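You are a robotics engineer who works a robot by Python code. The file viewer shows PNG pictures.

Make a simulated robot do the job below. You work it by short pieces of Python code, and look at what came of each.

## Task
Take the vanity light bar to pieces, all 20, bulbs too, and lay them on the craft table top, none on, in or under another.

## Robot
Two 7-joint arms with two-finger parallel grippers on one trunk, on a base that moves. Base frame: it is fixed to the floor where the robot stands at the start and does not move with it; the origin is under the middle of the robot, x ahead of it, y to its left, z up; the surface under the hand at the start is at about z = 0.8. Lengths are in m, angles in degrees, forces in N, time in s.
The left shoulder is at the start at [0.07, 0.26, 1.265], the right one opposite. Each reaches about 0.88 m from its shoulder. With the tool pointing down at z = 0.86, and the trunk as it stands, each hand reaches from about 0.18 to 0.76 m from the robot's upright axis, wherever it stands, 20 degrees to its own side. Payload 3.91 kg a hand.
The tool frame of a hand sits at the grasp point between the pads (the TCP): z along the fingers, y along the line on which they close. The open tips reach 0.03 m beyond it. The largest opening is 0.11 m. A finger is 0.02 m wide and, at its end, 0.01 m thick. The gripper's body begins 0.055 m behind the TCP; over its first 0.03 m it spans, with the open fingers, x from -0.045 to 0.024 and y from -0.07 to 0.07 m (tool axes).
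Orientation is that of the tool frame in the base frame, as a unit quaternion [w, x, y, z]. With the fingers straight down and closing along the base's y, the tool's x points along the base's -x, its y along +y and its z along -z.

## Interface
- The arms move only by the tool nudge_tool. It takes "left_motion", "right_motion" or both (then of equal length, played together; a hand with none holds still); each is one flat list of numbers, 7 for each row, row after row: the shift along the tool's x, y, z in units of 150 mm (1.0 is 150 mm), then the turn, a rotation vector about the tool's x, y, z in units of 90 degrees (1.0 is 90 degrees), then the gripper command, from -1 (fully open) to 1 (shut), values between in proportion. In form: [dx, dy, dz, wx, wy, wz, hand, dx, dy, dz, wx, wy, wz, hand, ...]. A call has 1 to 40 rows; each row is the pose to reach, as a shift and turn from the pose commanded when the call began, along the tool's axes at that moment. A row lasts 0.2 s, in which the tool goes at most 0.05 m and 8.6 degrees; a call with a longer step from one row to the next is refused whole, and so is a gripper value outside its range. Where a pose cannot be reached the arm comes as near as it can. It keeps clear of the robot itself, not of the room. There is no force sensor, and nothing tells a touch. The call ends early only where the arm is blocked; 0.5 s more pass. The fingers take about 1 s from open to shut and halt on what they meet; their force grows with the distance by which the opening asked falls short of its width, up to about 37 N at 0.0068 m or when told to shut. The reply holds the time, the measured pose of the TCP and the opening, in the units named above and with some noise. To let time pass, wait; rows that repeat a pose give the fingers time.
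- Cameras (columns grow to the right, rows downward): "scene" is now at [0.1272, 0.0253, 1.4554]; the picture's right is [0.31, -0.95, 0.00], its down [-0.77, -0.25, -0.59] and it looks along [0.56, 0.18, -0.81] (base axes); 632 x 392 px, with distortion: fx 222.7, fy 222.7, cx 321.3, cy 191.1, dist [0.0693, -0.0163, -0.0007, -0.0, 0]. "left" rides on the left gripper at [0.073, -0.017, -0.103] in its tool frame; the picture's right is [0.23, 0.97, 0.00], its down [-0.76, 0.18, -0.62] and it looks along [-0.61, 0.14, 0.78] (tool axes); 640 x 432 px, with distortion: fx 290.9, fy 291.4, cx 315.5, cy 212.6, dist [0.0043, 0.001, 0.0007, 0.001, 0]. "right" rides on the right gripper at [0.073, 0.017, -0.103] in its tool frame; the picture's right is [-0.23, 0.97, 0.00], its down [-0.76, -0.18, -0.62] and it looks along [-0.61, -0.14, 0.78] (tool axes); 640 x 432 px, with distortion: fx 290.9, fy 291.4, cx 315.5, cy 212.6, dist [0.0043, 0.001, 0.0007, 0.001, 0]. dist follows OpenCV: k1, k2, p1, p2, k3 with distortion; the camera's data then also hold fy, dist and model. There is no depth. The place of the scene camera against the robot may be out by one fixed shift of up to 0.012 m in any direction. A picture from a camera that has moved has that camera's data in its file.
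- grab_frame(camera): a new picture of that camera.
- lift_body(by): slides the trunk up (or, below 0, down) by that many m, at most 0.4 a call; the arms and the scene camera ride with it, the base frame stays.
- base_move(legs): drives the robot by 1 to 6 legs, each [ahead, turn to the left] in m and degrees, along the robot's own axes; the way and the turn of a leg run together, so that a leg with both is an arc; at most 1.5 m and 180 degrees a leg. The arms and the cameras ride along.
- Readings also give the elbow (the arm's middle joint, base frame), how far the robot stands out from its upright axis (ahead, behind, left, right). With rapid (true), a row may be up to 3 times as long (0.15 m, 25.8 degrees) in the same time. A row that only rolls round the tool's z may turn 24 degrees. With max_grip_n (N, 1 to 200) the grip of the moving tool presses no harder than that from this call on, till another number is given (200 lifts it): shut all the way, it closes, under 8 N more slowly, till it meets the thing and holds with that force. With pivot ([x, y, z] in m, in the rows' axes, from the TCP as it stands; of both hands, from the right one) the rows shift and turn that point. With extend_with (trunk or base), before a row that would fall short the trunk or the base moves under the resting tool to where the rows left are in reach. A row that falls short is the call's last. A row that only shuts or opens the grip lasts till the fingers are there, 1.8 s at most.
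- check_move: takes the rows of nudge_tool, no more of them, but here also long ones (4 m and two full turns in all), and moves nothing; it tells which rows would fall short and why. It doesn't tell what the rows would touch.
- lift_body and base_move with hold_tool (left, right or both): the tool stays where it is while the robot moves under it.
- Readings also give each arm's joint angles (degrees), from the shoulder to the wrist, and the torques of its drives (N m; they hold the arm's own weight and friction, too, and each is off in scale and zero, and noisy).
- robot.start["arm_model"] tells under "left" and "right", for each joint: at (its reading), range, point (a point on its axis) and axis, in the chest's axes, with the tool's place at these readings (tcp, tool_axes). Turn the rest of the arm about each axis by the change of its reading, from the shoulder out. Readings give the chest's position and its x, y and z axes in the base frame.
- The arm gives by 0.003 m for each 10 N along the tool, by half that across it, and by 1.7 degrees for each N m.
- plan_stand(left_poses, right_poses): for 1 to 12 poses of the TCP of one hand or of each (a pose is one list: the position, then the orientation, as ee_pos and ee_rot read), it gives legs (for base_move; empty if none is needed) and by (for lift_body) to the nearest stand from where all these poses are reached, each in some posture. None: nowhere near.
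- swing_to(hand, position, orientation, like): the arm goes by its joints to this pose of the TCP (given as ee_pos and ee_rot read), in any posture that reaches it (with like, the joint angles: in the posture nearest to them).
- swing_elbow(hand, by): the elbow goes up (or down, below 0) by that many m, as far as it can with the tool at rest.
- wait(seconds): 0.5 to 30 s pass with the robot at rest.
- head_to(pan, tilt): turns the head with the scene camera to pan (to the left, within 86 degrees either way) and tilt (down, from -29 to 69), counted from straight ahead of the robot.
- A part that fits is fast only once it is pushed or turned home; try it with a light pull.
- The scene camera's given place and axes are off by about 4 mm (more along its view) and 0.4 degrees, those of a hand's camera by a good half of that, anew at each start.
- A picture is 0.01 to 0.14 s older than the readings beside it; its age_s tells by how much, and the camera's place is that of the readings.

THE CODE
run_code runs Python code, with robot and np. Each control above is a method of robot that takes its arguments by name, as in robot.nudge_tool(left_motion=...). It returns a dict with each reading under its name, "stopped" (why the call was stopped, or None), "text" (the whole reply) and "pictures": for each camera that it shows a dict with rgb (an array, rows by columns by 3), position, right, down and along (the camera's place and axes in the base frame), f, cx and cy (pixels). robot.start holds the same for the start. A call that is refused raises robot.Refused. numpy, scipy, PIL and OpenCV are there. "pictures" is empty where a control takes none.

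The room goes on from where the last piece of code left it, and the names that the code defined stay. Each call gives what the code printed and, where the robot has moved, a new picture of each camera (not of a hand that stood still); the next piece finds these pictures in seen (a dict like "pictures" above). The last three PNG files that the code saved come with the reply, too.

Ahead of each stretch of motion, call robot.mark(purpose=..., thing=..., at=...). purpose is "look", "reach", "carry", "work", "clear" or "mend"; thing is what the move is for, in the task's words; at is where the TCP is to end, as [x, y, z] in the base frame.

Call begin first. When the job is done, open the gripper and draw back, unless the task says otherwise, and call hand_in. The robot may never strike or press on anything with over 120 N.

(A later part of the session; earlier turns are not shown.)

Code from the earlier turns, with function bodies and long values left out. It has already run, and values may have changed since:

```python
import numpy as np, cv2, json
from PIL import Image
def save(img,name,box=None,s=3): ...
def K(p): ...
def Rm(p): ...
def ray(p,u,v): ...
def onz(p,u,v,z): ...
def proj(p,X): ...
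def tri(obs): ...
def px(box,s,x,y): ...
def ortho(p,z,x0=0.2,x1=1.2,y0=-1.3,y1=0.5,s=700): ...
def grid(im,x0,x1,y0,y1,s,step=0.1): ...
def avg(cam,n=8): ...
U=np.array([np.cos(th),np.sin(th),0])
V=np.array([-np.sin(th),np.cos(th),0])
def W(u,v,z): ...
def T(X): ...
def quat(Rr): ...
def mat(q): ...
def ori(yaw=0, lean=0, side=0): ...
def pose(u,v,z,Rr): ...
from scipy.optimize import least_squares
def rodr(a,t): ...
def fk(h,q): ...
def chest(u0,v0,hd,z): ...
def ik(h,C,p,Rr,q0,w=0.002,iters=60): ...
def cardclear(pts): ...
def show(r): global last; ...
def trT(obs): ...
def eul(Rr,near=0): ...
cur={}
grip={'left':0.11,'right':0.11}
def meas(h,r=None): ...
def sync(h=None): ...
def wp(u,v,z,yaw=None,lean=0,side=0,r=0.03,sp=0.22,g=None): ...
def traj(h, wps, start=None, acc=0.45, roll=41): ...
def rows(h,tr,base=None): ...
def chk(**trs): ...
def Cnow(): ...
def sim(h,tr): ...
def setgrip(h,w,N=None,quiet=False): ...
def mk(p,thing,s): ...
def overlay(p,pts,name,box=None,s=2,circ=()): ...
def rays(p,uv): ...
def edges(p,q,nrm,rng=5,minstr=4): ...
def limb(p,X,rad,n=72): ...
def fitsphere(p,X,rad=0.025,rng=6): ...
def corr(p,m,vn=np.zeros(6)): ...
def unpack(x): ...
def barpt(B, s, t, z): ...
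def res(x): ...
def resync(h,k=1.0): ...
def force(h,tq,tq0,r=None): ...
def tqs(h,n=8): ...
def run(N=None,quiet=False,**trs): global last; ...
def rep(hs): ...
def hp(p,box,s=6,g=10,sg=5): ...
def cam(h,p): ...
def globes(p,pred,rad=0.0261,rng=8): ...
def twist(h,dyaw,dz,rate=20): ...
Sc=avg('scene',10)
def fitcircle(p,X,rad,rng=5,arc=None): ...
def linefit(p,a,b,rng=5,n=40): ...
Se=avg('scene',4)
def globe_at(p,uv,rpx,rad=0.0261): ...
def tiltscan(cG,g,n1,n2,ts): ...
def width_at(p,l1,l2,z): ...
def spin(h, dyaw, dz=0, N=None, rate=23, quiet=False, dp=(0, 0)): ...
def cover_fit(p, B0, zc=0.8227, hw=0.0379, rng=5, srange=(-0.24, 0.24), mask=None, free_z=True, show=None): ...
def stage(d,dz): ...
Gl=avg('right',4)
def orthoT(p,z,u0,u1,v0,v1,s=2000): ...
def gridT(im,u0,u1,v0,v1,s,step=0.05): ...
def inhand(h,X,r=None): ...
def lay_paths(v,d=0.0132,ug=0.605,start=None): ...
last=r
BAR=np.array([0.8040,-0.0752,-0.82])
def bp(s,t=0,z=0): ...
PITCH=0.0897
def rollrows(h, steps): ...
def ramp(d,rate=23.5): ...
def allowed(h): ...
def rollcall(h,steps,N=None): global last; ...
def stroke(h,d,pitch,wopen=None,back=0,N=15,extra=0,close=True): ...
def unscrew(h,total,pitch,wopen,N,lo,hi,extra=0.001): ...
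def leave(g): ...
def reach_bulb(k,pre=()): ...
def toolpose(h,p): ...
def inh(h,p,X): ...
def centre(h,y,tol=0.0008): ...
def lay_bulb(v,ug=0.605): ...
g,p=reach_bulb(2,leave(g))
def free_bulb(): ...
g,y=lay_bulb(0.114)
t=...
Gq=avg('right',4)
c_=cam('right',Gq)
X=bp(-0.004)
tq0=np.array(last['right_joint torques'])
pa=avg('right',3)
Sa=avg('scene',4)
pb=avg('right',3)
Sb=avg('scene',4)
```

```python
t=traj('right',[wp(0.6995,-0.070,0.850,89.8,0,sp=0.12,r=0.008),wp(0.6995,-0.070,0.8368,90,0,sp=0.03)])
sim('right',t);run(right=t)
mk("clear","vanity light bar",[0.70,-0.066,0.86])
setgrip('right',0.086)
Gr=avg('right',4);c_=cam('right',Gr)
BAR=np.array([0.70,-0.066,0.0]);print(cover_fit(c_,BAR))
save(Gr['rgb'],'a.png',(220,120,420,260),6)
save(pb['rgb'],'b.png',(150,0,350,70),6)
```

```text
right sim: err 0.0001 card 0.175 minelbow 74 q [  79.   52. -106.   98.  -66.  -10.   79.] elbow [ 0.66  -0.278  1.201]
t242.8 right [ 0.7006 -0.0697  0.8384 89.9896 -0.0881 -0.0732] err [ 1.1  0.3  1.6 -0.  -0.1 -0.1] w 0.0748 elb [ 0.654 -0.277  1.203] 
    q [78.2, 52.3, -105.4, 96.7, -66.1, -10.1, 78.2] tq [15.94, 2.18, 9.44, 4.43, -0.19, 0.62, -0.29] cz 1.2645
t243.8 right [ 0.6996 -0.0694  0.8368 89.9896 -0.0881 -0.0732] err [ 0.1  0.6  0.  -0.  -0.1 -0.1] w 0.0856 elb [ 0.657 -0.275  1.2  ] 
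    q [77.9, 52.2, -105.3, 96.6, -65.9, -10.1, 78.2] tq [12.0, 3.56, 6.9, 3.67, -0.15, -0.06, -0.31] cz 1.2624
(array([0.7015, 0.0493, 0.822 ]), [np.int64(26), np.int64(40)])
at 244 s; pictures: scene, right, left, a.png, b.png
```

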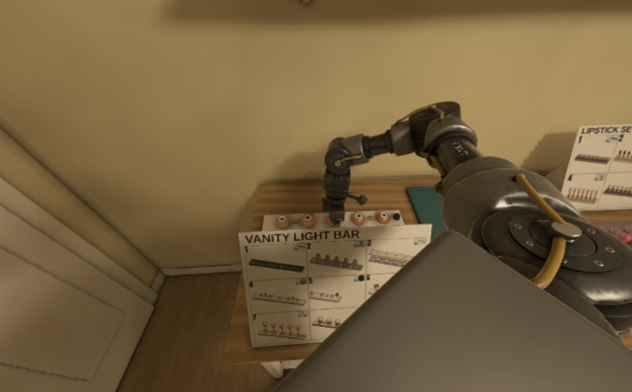

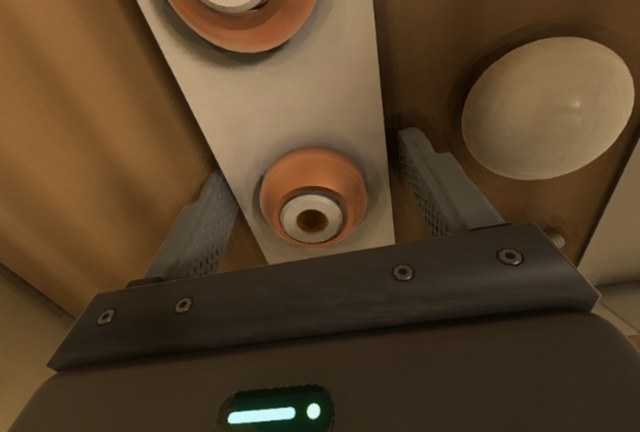

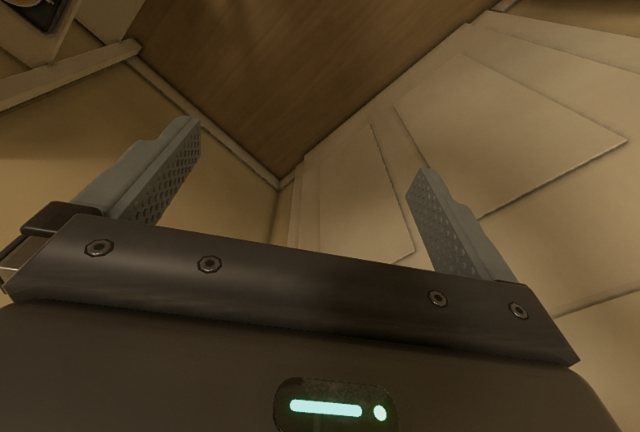

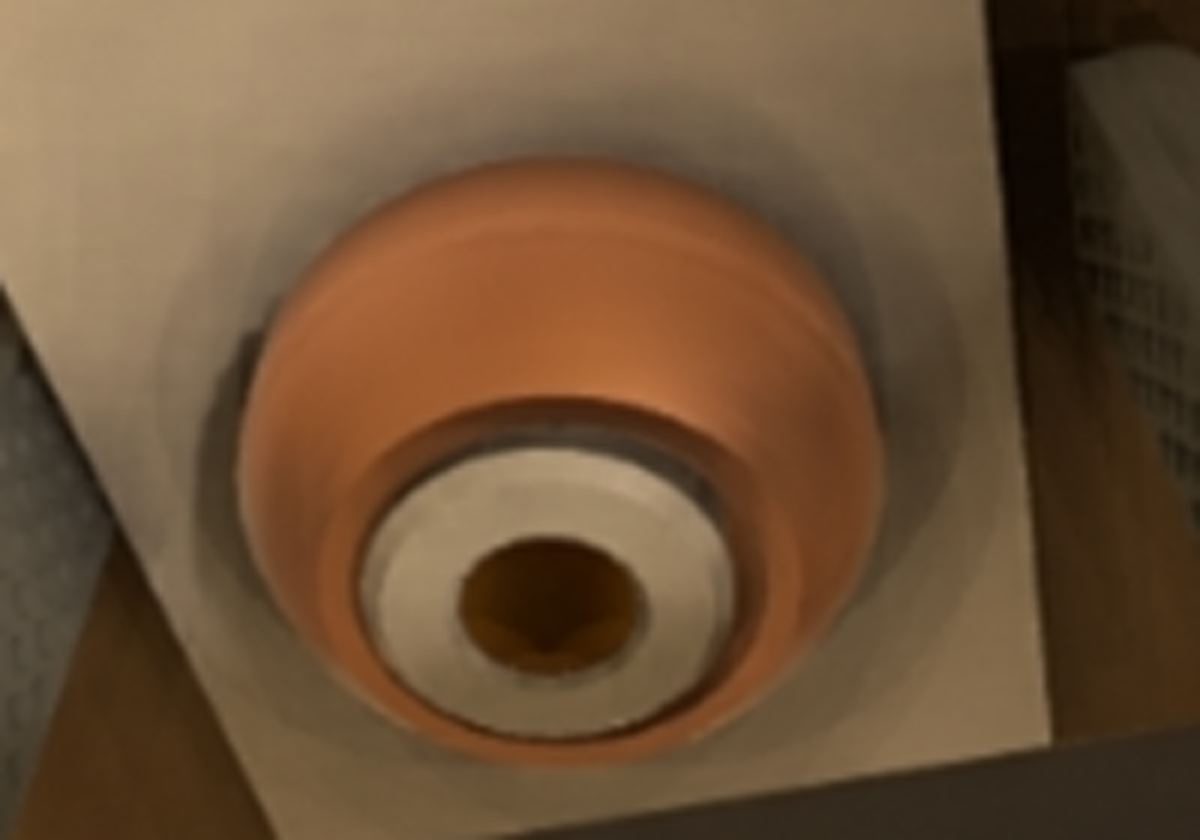

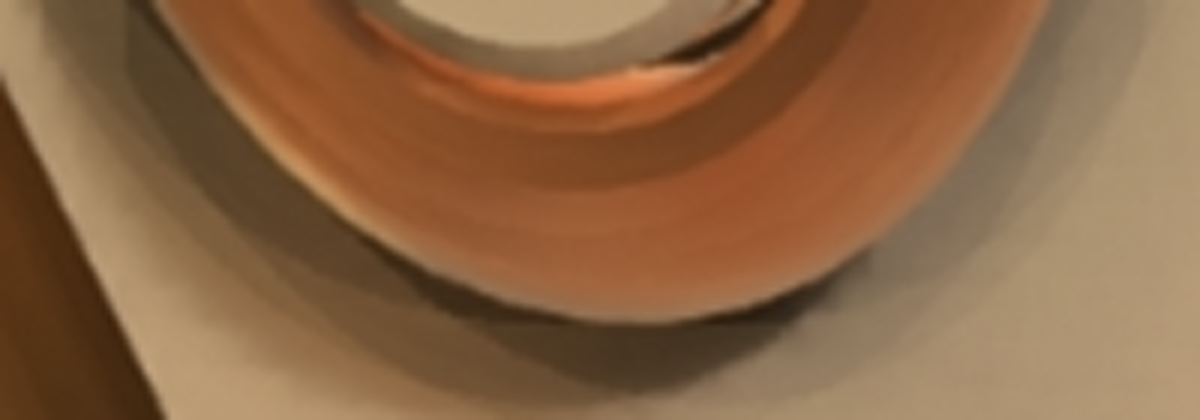

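```python
def disc(p,X,rad,rng=4,n=90,minstr=4,chan=None):
    # fit a level circle near X (table coords) at height X[2]; returns centre, radius, inliers
    X=np.array(X,float)
    for it in range(2):
        ang=np.linspace(0,2*np.pi,n,endpoint=False);P=W(*X)+rad*(np.outer(np.cos(ang),U)+np.outer(np.sin(ang),V));q=proj(p,P)
        d=np.gradient(q,axis=0);d/=np.linalg.norm(d,axis=1)[:,None];e=edges(p,q,np.c_[-d[:,1],d[:,0]],rng if it==0 else 2.5,minstr)
        dd=(Rm(p).T@rays(p,e).T).T;o=p['position'];Y=o+dd*((X[2]-o[2])/dd[:,2])[:,None];Y=np.c_[Y@U,Y@V]
        f=lambda x:(np.linalg.norm(Y-x[:2],axis=1)-x[2])*1e3
        x=np.r_[X[:2],rad]
        for fs in(1,0.3): x=least_squares(f,x,loss='cauchy',f_scale=fs,x_scale=1e-3).x
        X[:2]=x[:2];rad=x[2]
    return X,round(rad,4),int((np.abs(f(x))<0.35).sum())
for z in(0.838,0.842,0.846):
    print(z,'Gr',disc(c_,T(onz(c_,312,220,z)),0.0062),'Gq',disc(cam('right',Gq),T(onz(cam('right',Gq),316.5,166,z)),0.0062),'Gl',disc(cam('right',Gl),T(onz(cam('right',Gl),315,110,z)),0.0062))
save(np.vstack([Sc['rgb'][170:222,255:415],Se['rgb'][175:227,255:415]]),'a.png',None,8)
```

```text
0.838 Gr (array([ 0.7024, -0.0591,  0.838 ]), np.float64(0.007), 80) Gq (array([ 0.8051, -0.0721,  0.838 ]), np.float64(0.0069), 90) Gl (array([ 0.803 , -0.0725,  0.838 ]), np.float64(0.0069), 90)
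0.842 Gr (array([ 0.7015, -0.0624,  0.842 ]), np.float64(0.0068), 80) Gq (array([ 0.8045, -0.0743,  0.842 ]), np.float64(0.0067), 90) Gl (array([ 0.8037, -0.0737,  0.842 ]), np.float64(0.0068), 90)
0.846 Gr (array([ 0.7007, -0.0657,  0.846 ]), np.float64(0.0065), 81) Gq (array([ 0.804 , -0.0765,  0.846 ]), np.float64(0.0065), 90) Gl (array([ 0.8044, -0.0749,  0.846 ]), np.float64(0.0067), 90)
at 244 s; pictures: a.png
```

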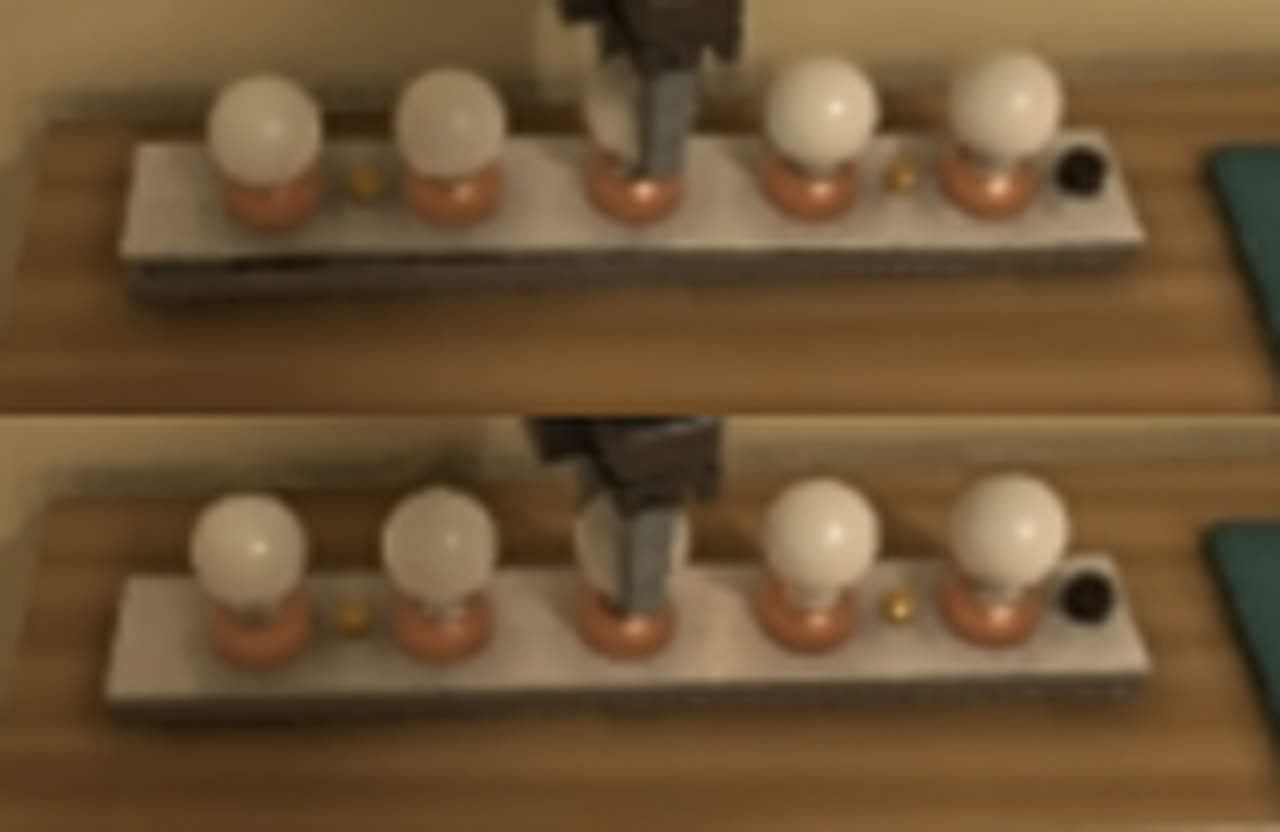

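```python
BAR=np.array([0.7011,-0.0652,0.03]);ZC=0.822;ZS=0.845
mk("reach","socket cup",[0.701,-0.0652,0.8535])
run(right=traj('right',[wp(0.7005,-0.0695,0.8545,90,r=0.004,sp=0.06),wp(0.7008,-0.0655,0.854,90,sp=0.03)]),quiet=True)
setgrip('right',0,N=15);tq0=np.array(last['right_joint torques'])
pa=avg('right',3)
mk("work","socket cup",[0.701,-0.0652,0.86])
run(right=traj('right',[wp(0.7008,-0.0655,0.860,90,sp=0.03)]));print(force('right',last['right_joint torques'],tq0))
pb=avg('right',3)
save(np.hstack([pa['rgb'][:280,170:470],pb['rgb'][:280,170:470]]),'a.png',None,2.2)
```

```text
t247.2 right [ 0.7014 -0.064   0.8538 89.9897 -0.0732  0.0881] err [ 0.6  1.5 -0.2 -0.  -0.1  0.1] w 0.0494 elb [ 0.659 -0.278  1.21 ] 
    q [79.7, 52.2, -104.4, 97.7, -68.4, -9.2, 79.6] tq [11.95, 2.86, 6.67, 3.23, -0.07, -0.05, -0.37] cz 1.2624
t247.9 right [ 0.6989 -0.0649  0.8613 89.9897 -0.0732  0.0881] err [-1.9  0.6  1.3 -0.  -0.1  0.1] w 0.0494 elb [ 0.656 -0.275  1.211] 
    q [80.3, 52.5, -104.1, 98.4, -69.2, -8.9, 80.0] tq [12.4, 2.35, 7.03, 3.11, -0.2, 0.07, -0.3] cz 1.2624
[-0.5 -0.2  1.6]
at 248 s; pictures: scene, right, a.png
```

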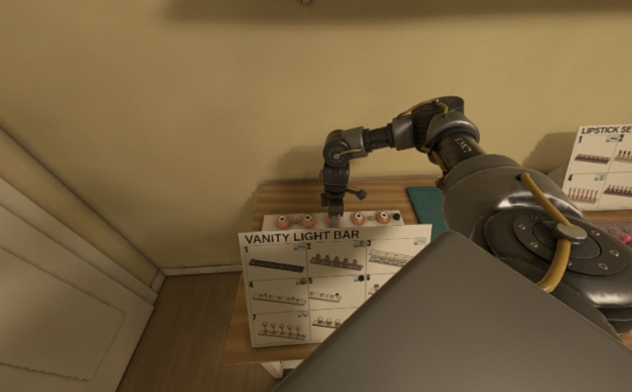

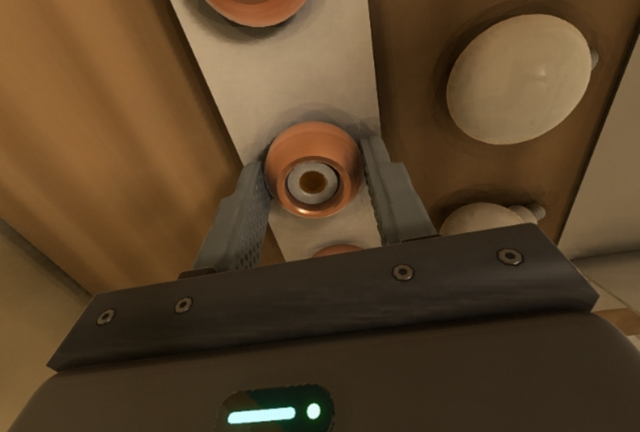

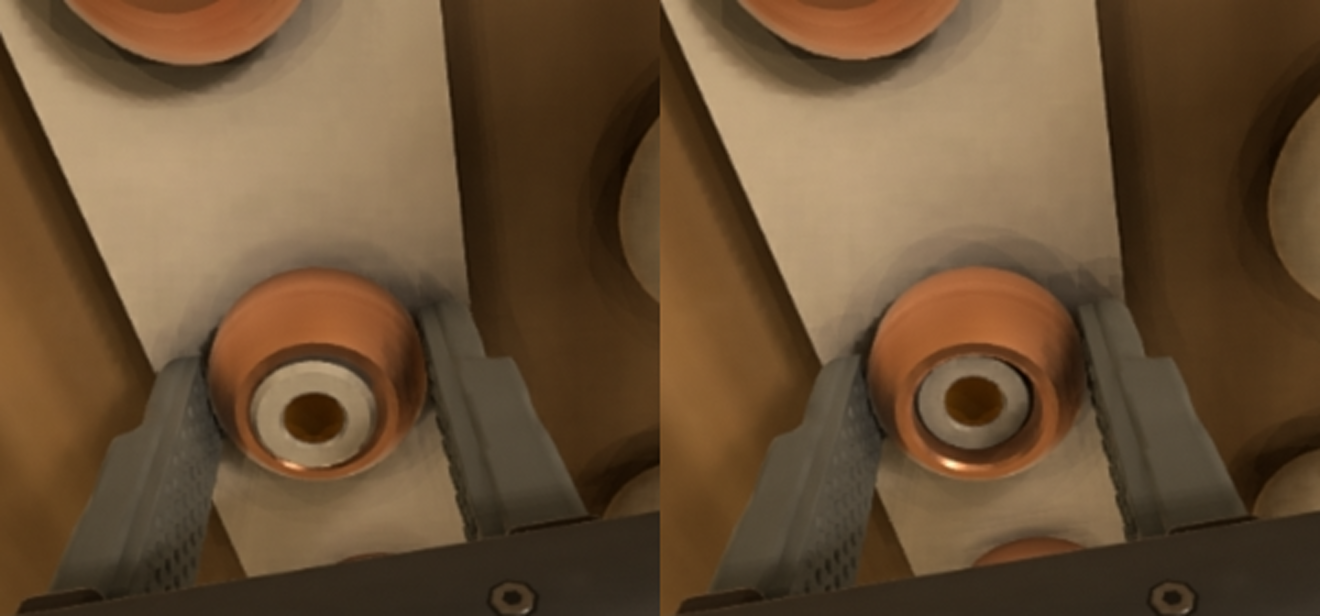

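```python
UROW=0.792
def place_small(u,v,z,thing,zc=0.895,wopen=0.060,yaw=90,zlift=None):
    s=cur['right'];mk("carry",thing,[u,v,z])
    t=traj('right',[wp(s[0],s[1],zc,s[3],r=0.010,sp=0.10),wp(u,v,zc-0.008,yaw,r=0.025),wp(u,v,z+0.008,yaw,r=0.004,sp=0.14),wp(u,v,z,yaw,sp=0.03)])
    sim('right',t);run(right=t,quiet=True)
    pa=avg('right',1);za=meas('right')
    mk("clear",thing,[u,v,zc])
    setgrip('right',wopen,quiet=True);print('placed',np.round(za,4),'after',np.round(meas('right')[:3],4))
    return pa,avg('right',2)
def reach_small(s,z,thing,wopen,zc=0.893,yaw=90,X=None):
    c0=cur['right'];X=bp(s) if X is None else X;mk("reach",thing,[X[0],X[1],z])
    t=traj('right',[wp(c0[0],c0[1],zc-0.005,c0[3],r=0.02,sp=0.16),wp(X[0],X[1],zc+0.004,yaw,r=0.018,g=wopen),wp(X[0],X[1],z,yaw,sp=0.09)])
    sim('right',t);run(right=t)
    return avg('right',3)
pa,pb=place_small(UROW,0.012,0.8308,"socket cup")
save(np.hstack([pa['rgb'][:280,170:470],pb['rgb'][:280,170:470]]),'a.png',None,2.2)
p=reach_small(PITCH,0.8538,"socket cup",0.064);c_=cam('right',p)
X=disc(c_,bp(PITCH,0,ZS),0.0066);print(X,inh('right',p,X[0])*1e3)
```

```text
right sim: err 0.0001 card 0.176 minelbow 61 q [  79.   34. -106.   61.  -66.    3.   63.] elbow [ 0.662 -0.16   1.192]
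placed [ 0.7918  0.012   0.8302 89.9897 -0.0732  0.0881] after [0.7918 0.012  0.8302]
right sim: err 0.0001 card 0.176 minelbow 61 q [  79.   39. -101.   88.  -71.   -8.   83.] elbow [ 0.664 -0.192  1.199]
t253.0 right [ 0.7002  0.0257  0.8536 89.9896 -0.1614  0.0149] err [-0.9  1.2 -0.2 -0.  -0.2  0. ] w 0.0643 elb [ 0.667 -0.188  1.213] 
    q [81.6, 38.8, -106.8, 88.7, -67.9, -6.0, 84.7] tq [14.94, 2.16, 7.18, 3.26, -0.21, -0.11, -0.28] cz 1.2661
(array([0.7001, 0.0244, 0.845 ]), np.float64(0.0065), 84) [ 0.4719 -0.9952  9.0462]
at 253 s; pictures: scene, right, a.png
```

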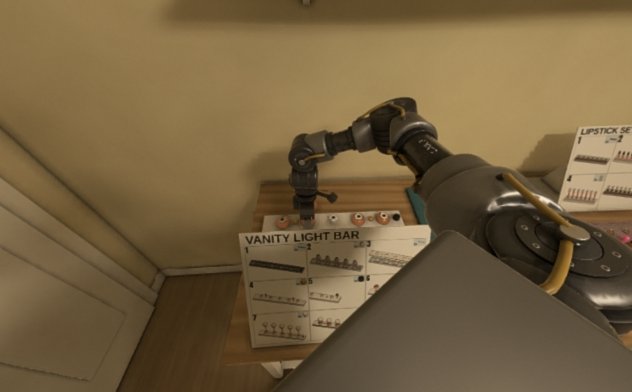

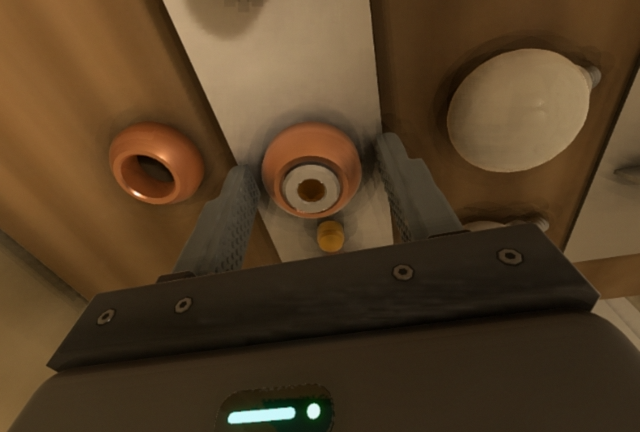

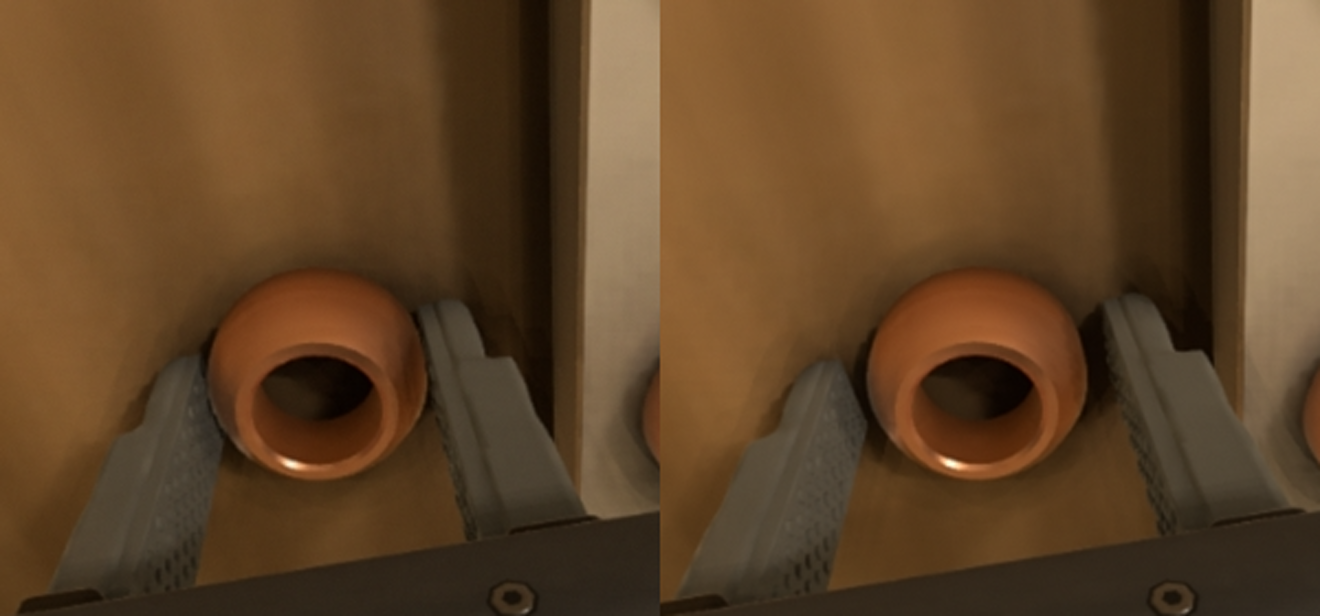

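```python
mk("reach","socket cup",cur['right'])
setgrip('right',0,N=15,quiet=True);print(last['right_grip_width']);assert 0.047<last['right_grip_width']<0.052
pa,pb=place_small(UROW,0.074,0.8308,"socket cup")
p=reach_small(2*PITCH,0.8538,"socket cup",0.064);c_=cam('right',p)
X=disc(c_,bp(2*PITCH,0,ZS),0.0066);y=inh('right',p,X[0]);print(X,y*1e3);assert np.linalg.norm(y[:2])<0.003
setgrip('right',0,N=15,quiet=True);print(last['right_grip_width']);assert 0.047<last['right_grip_width']<0.052
pc,pd=place_small(UROW-0.002,0.135,0.8308,"socket cup")
save(np.hstack([pb['rgb'][:280,120:470],pd['rgb'][:280,120:470]]),'a.png',None,1.8)
save(p['rgb'],'b.png',(230,0,400,240),4)
```

```text
0.0489
right sim: err 0.0001 card 0.176 minelbow 49 q [  80.   23. -111.   49.  -64.    9.   65.] elbow [ 0.649 -0.09   1.192]
placed [ 0.7921  0.0752  0.8312 89.9015 -0.1613  0.0148] after [0.7923 0.0753 0.831 ]
right sim: err 0.0001 card 0.176 minelbow 50 q [  80.   26. -103.   73.  -71.   -4.   83.] elbow [ 0.654 -0.101  1.199]
t258.8 right [ 0.7012  0.114   0.8532 89.9896 -0.1614  0.0149] err [ 0.2 -0.2 -0.6 -0.  -0.2  0. ] w 0.0645 elb [ 0.652 -0.093  1.211] 
    q [83.6, 24.8, -109.8, 74.9, -67.0, 0.1, 86.1] tq [16.47, 1.29, 6.81, 2.56, -0.02, -0.08, -0.3] cz 1.263
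(array([0.7016, 0.1141, 0.845 ]), np.float64(0.0065), 83) [ 0.0607 -0.082   8.6253]
0.0494
right sim: err 0.0001 card 0.159 minelbow 31 q [  80.   10. -121.   31.  -63.   21.   64.] elbow [ 0.614 -0.01   1.18 ]
placed [ 0.791   0.1354  0.8314 90.151  -0.1614  0.0151] after [0.7894 0.1358 0.8297]
at 263 s; pictures: scene, right, a.png, b.png
```

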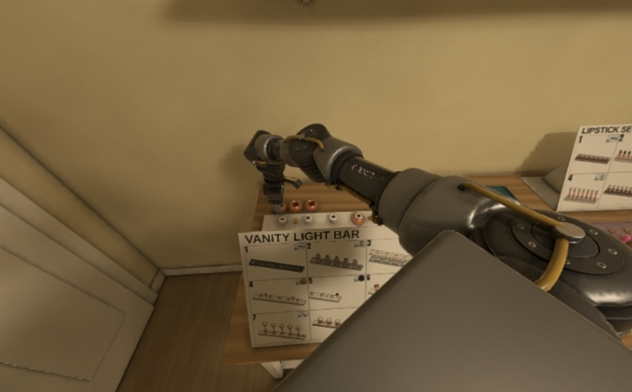

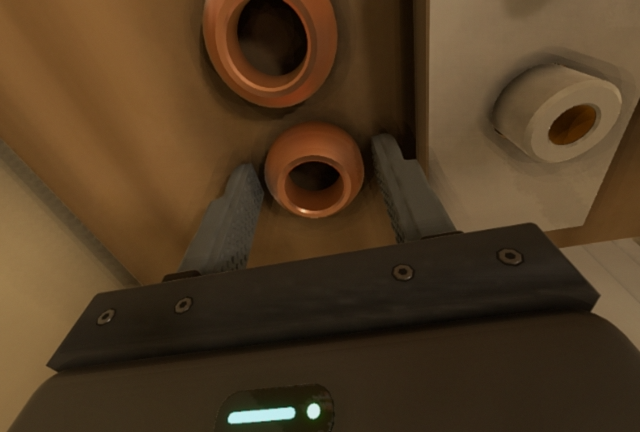

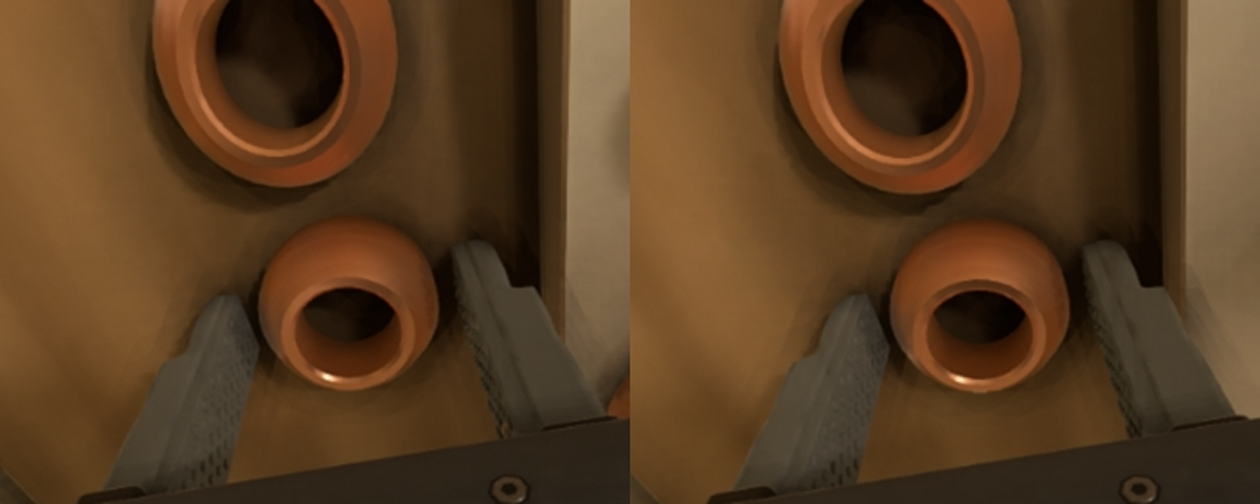

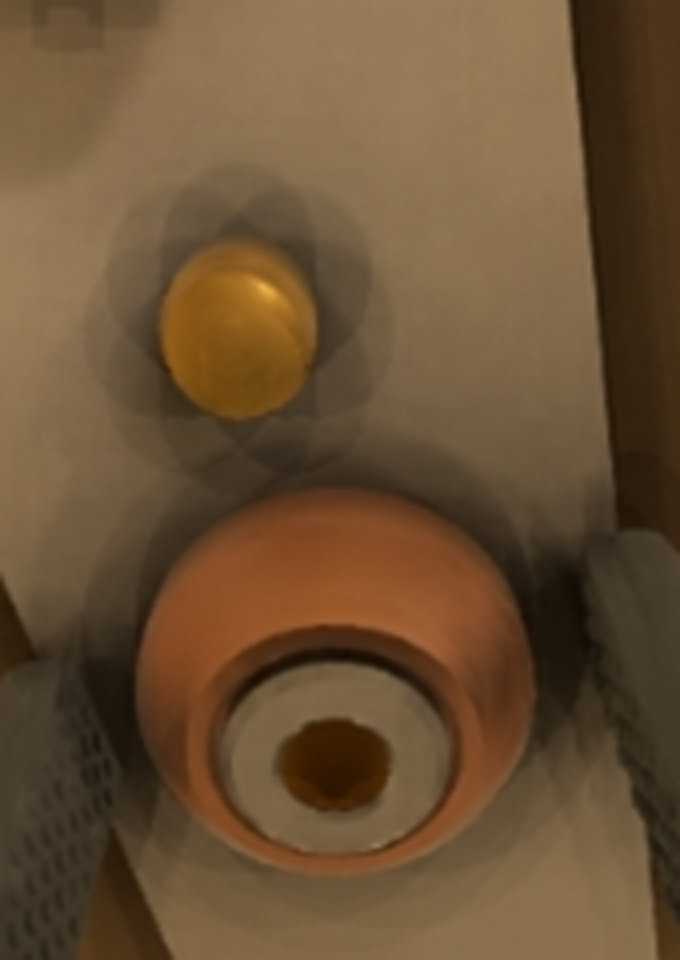

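```python
p=reach_small(1.5*PITCH,0.854,"cap nut",0.032);c_=cam('right',p)
save(p['rgb'],'b.png',(230,90,400,240),5)
print(np.round(proj(c_,W(*bp(1.5*PITCH,0,0.83))),1))
```

```text
right sim: err 0.0001 card 0.163 minelbow 32 q [  82.   32. -105.   82.  -69.   -4.   85.] elbow [ 0.663 -0.145  1.206]
t265.1 right [ 0.7019  0.0705  0.854  90.1506 -0.1185 -0.3958] err [ 0.9  1.2  0.   0.2 -0.1 -0.4] w 0.0337 elb [ 0.664 -0.141  1.216] 
    q [83.3, 31.7, -108.9, 82.7, -67.1, -3.2, 86.2] tq [15.88, 1.4, 6.92, 2.9, -0.06, -0.11, -0.32] cz 1.2639
[[315.2 169.4]]
at 265 s; pictures: scene, right, b.png
```

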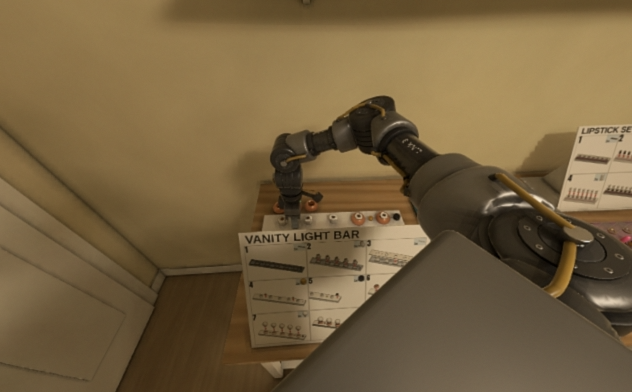

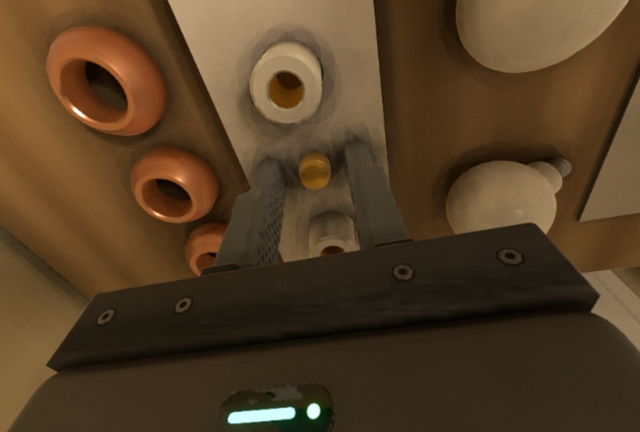

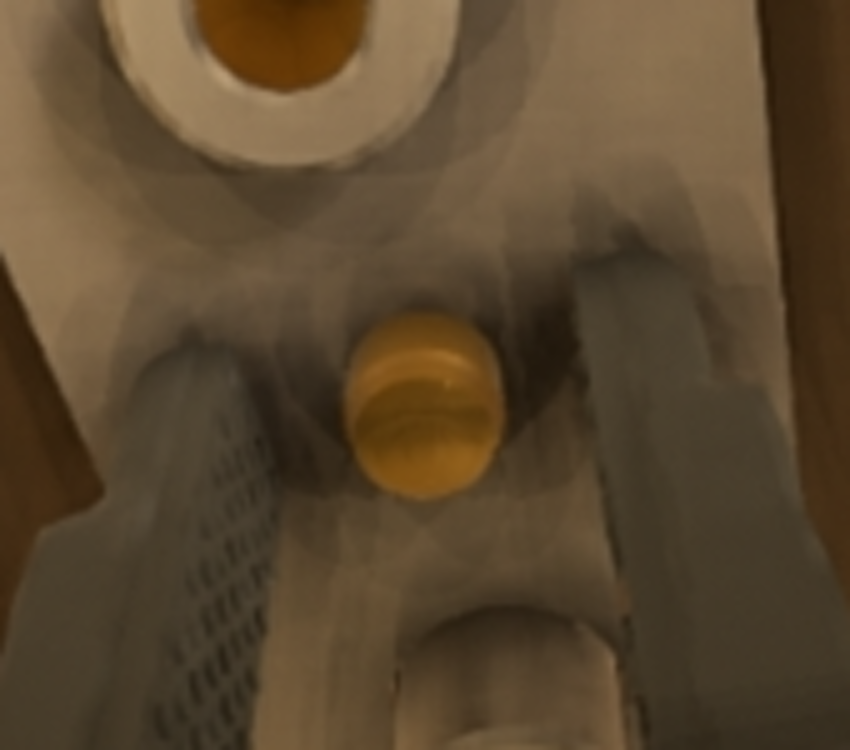

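```python
def testlift(thing,dz=0.004,N=15):
    if grip['right']>0: setgrip('right',0,N=N)
    tq0=np.array(last['right_joint torques']);pa=avg('right',3);s=cur['right']
    mk("work",thing,[s[0],s[1],s[2]+dz])
    run(right=traj('right',[wp(s[0],s[1],s[2]+dz,sp=0.03)]));F=force('right',last['right_joint torques'],tq0);print('F',F)
    pb=avg('right',3)
    save(np.hstack([pa['rgb'][:280,170:470],pb['rgb'][:280,170:470]]),'a.png',None,2.2);return F,pa,pb
F,pa,pb=testlift("cap nut")
```

```text
t266.7 right [ 0.7018  0.0702  0.8535 90.1509 -0.0303 -0.3227] err [ 0.8  0.8 -0.5  0.2 -0.  -0.3] w 0.0154 elb [ 0.661 -0.14   1.213] 
    q [83.2, 31.7, -108.9, 82.5, -67.1, -3.1, 86.0] tq [15.57, 0.87, 6.91, 2.63, 0.01, -0.26, -0.3] cz 1.2639
t268.1 right [ 0.7001  0.0683  0.8585 90.1509 -0.0303 -0.3227] err [-1.  -1.1  0.5  0.2 -0.  -0.3] w 0.0154 elb [ 0.663 -0.142  1.215] 
    q [83.5, 32.0, -108.7, 83.1, -67.5, -3.1, 86.2] tq [15.29, 1.93, 6.82, 2.54, -0.14, -0.21, -0.36] cz 1.2639
F [ 0.  -0.8 -0. ]
at 268 s; pictures: scene, right, a.png
```

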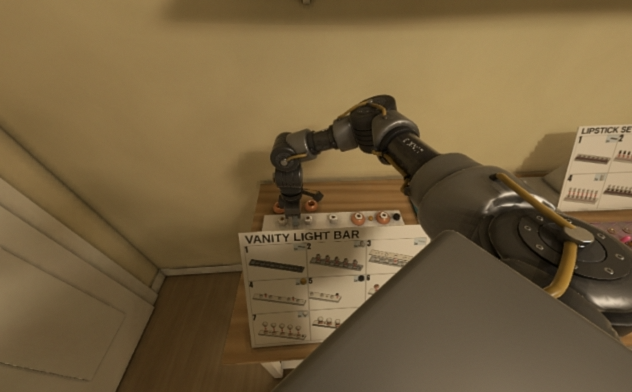

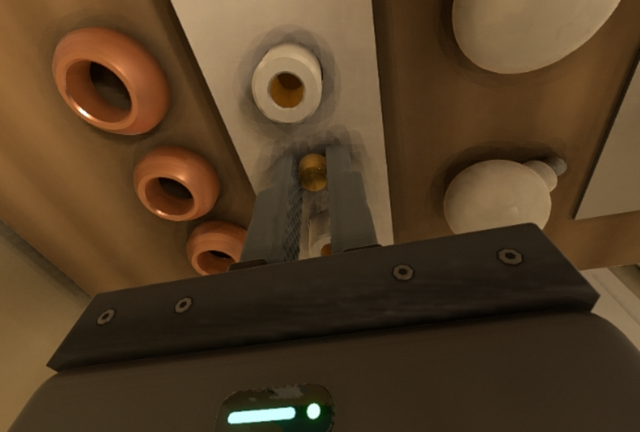

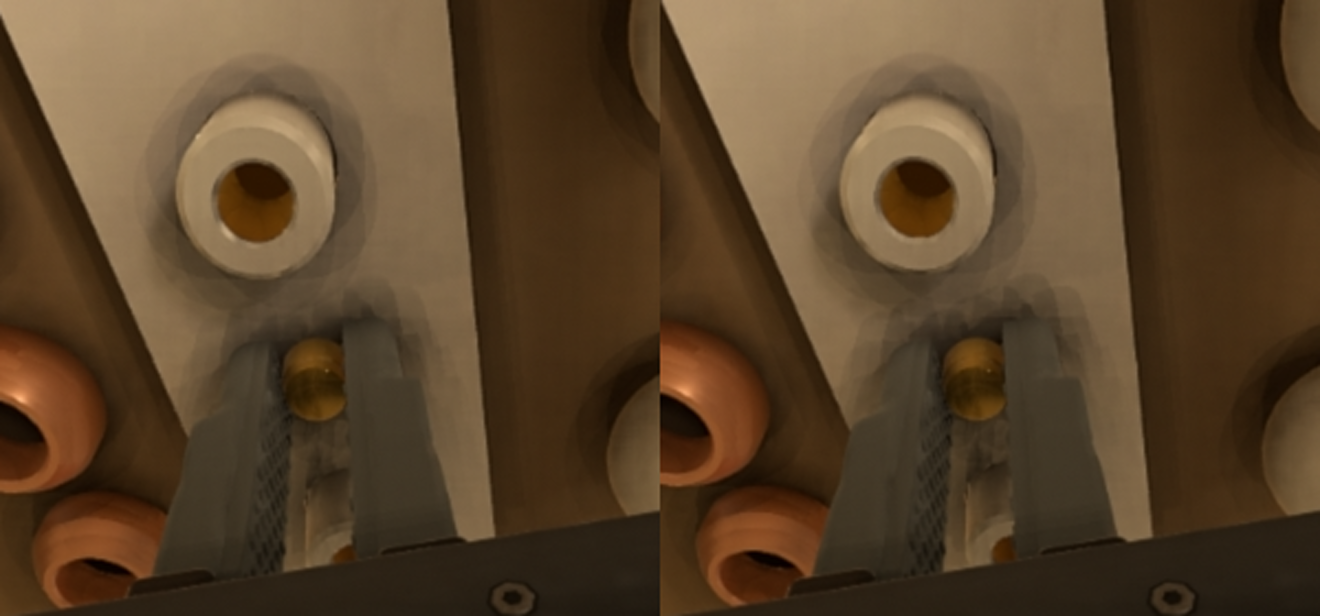

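```python
s=cur['right'];mk("carry","cap nut",[0.79,-0.04,0.831])
run(right=traj('right',[wp(s[0],s[1],0.893,sp=0.08)]))
pn=avg('right',4);Sn=avg('scene',12)
save(pn['rgb'],'a.png',(250,70,380,220),6)
save(Sn['rgb'],'b.png',(265,185,330,232),16)
```

```text
t269.3 right [ 0.7015  0.0693  0.892  90.1509 -0.0303 -0.3227] err [ 0.5 -0.  -1.   0.2 -0.  -0.3] w 0.0154 elb [ 0.666 -0.15   1.234] 
    q [86.7, 33.2, -107.1, 86.5, -71.1, -1.9, 88.2] tq [15.2, 0.83, 6.92, 2.31, -0.1, 0.09, -0.34] cz 1.2639
at 269 s; pictures: scene, right, a.png, b.png
```

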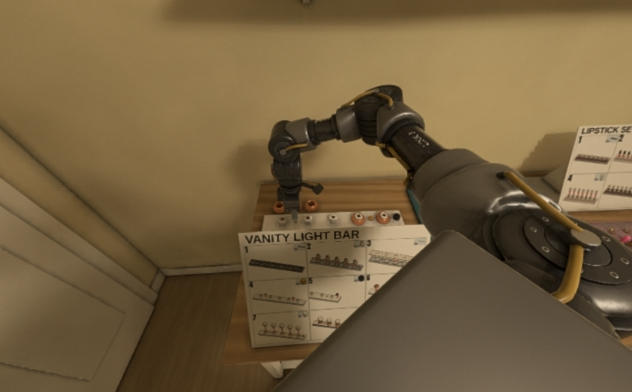

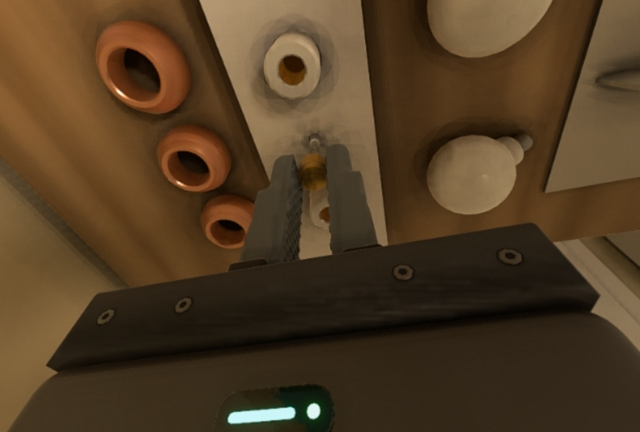

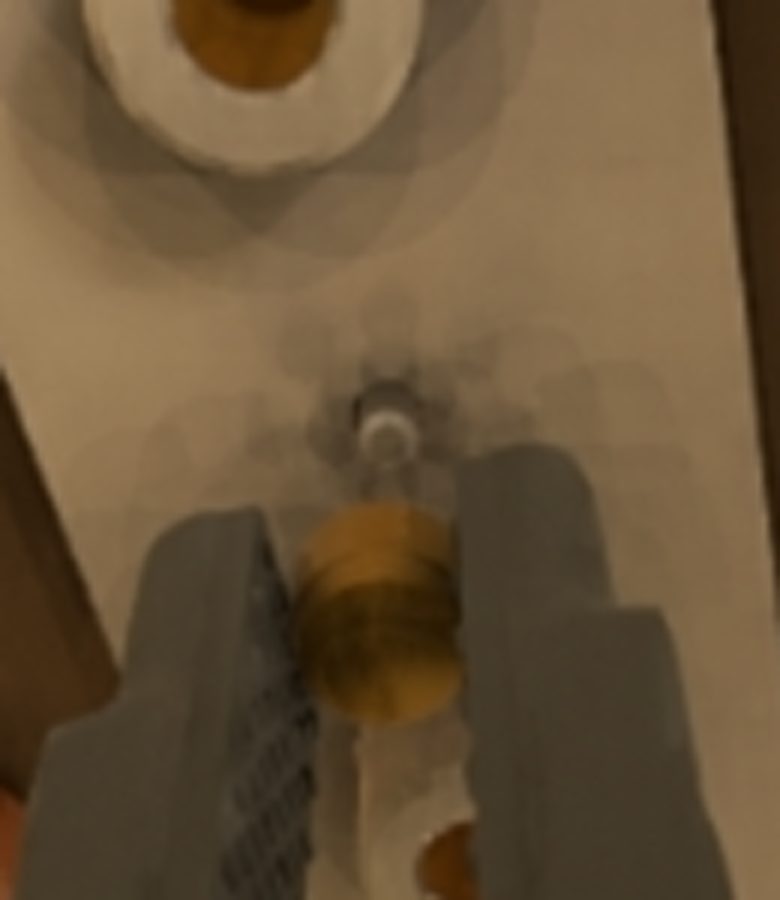

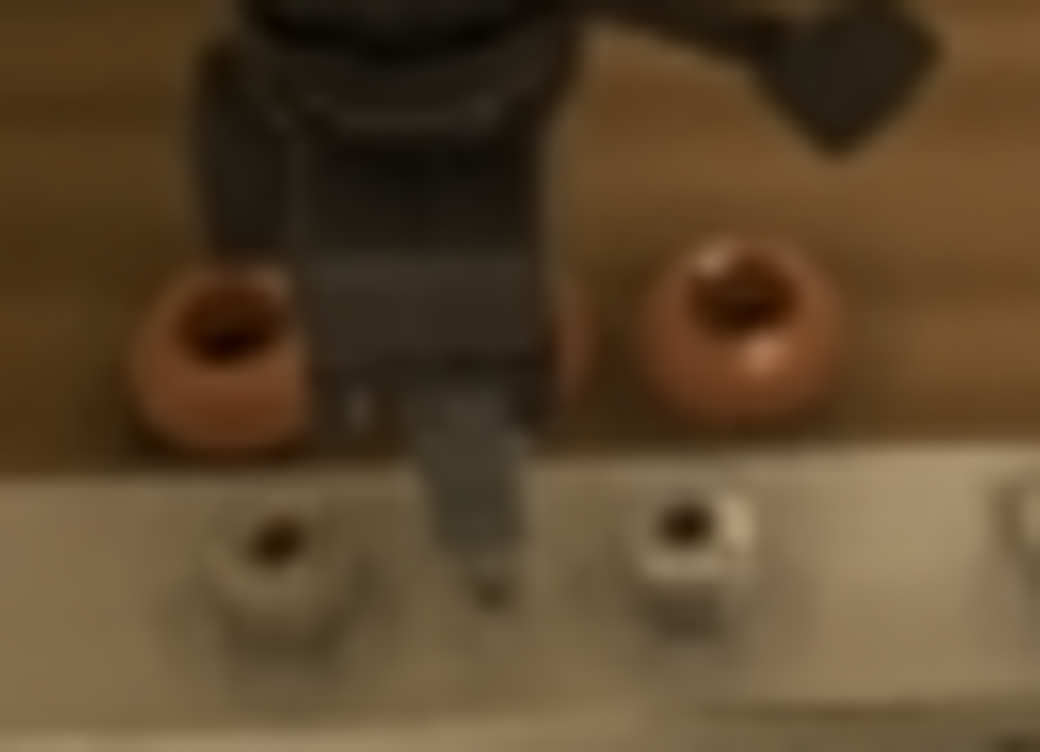

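```python
def place_small(u,v,z,thing,zc=0.895,wopen=0.060,yaw=90):
    s=cur['right'];mk("carry",thing,[u,v,z])
    w=[wp(s[0],s[1],zc,s[3],r=0.010,sp=0.10)] if s[2]<zc-0.004 else []
    t=traj('right',w+[wp(u,v,zc-0.006,yaw,r=0.025),wp(u,v,z+0.008,yaw,r=0.004,sp=0.14),wp(u,v,z,yaw,sp=0.03)])
    sim('right',t);run(right=t,quiet=True)
    pa=avg('right',1);za=meas('right')
    mk("clear",thing,[u,v,zc])
    setgrip('right',wopen,quiet=True);print('placed',np.round(za,4))
    return pa,avg('right',2)
pa,pb=place_small(UROW,-0.042,0.8305,"cap nut",zc=0.893,wopen=0.032)
outs=[pb]
for k,vv in((-1,-0.142),(-2,-0.204)):
    p=reach_small(k*PITCH,0.8538,"socket cup",0.064);c_=cam('right',p)
    X=disc(c_,bp(k*PITCH,0,ZS),0.0066);y=inh('right',p,X[0]);print(X,y*1e3);assert np.linalg.norm(y[:2])<0.003
    setgrip('right',0,N=15,quiet=True);print(last['right_grip_width']);assert 0.047<last['right_grip_width']<0.052
    if k==-2:
        F,_,_=testlift("socket cup",0.005);assert F[2]<3
    pc,pd=place_small(UROW,vv,0.8308,"socket cup");outs.append(pd)
save(np.hstack([o['rgb'][:280,170:470] for o in outs]),'a.png',None,1.5)
save(p['rgb'],'b.png',(210,0,400,240),4);Pknob=p
```

```text
right sim: err 0.0001 card 0.181 minelbow 68 q [  81.   42. -112.   69.  -61.    4.   64.] elbow [ 0.665 -0.207  1.207]
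placed [ 0.7919 -0.0416  0.8299 90.3121 -0.1767 -0.146 ]
right sim: err 0.0001 card 0.176 minelbow 69 q [  82.   64. -111.  102.  -63.   -9.   72.] elbow [ 0.634 -0.35   1.229]
t274.4 right [ 0.7012 -0.1546  0.8542 90.3121 -0.1037 -0.2343] err [ 0.1  0.3  0.4  0.3 -0.1 -0.2] w 0.0641 elb [ 0.632 -0.346  1.231] 
    q [82.8, 63.9, -111.9, 102.1, -62.8, -9.0, 71.5] tq [9.41, 1.39, 6.52, 3.03, 0.14, 0.09, -0.33] cz 1.2654
(array([ 0.7006, -0.1552,  0.845 ]), np.float64(0.0066), 90) [ 0.574   0.1656 10.1453]
0.0492
right sim: err 0.0001 card 0.176 minelbow 75 q [  81.   54. -112.   75.  -60.    2.   57.] elbow [ 0.652 -0.291  1.214]
placed [ 0.7932 -0.143   0.8297 89.7402 -0.     -0.    ]
right sim: err 0.0001 card 0.176 minelbow 77 q [  86.   76. -117.  102.  -60.   -7.   60.] elbow [ 0.594 -0.415  1.239]
t280.7 right [ 0.7019 -0.2446  0.8531 89.8283 -0.0734  0.0881] err [ 0.7  0.  -0.7 -0.2 -0.1  0.1] w 0.0642 elb [ 0.592 -0.415  1.237] 
    q [82.7, 75.6, -113.4, 101.7, -60.5, -7.7, 59.6] tq [7.14, 3.56, 6.53, 2.43, -0.15, -0.14, -0.31] cz 1.2663
(array([ 0.7009, -0.2451,  0.845 ]), np.float64(0.0066), 90) [0.8172 0.687  9.5862]
0.0494
t282.8 right [ 0.7024 -0.2437  0.8584 89.7402 -0.1613  0.0145] err [ 1.2  0.9 -0.4 -0.3 -0.2  0. ] w 0.0494 elb [ 0.595 -0.417  1.24 ] 
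    q [83.2, 75.8, -113.0, 102.1, -61.3, -7.7, 59.9] tq [7.8, 2.91, 6.79, 3.07, -0.16, 0.07, -0.34] cz 1.2663
F [-0.5 -0.3  2.2]
right sim: err 0.0001 card 0.176 minelbow 76 q [  80.   61. -112.   76.  -58.    2.   51.] elbow [ 0.638 -0.334  1.218]
placed [ 0.7916 -0.2043  0.8303 89.7402 -0.1613  0.0145]
at 286 s; pictures: scene, right, a.png, b.png
```

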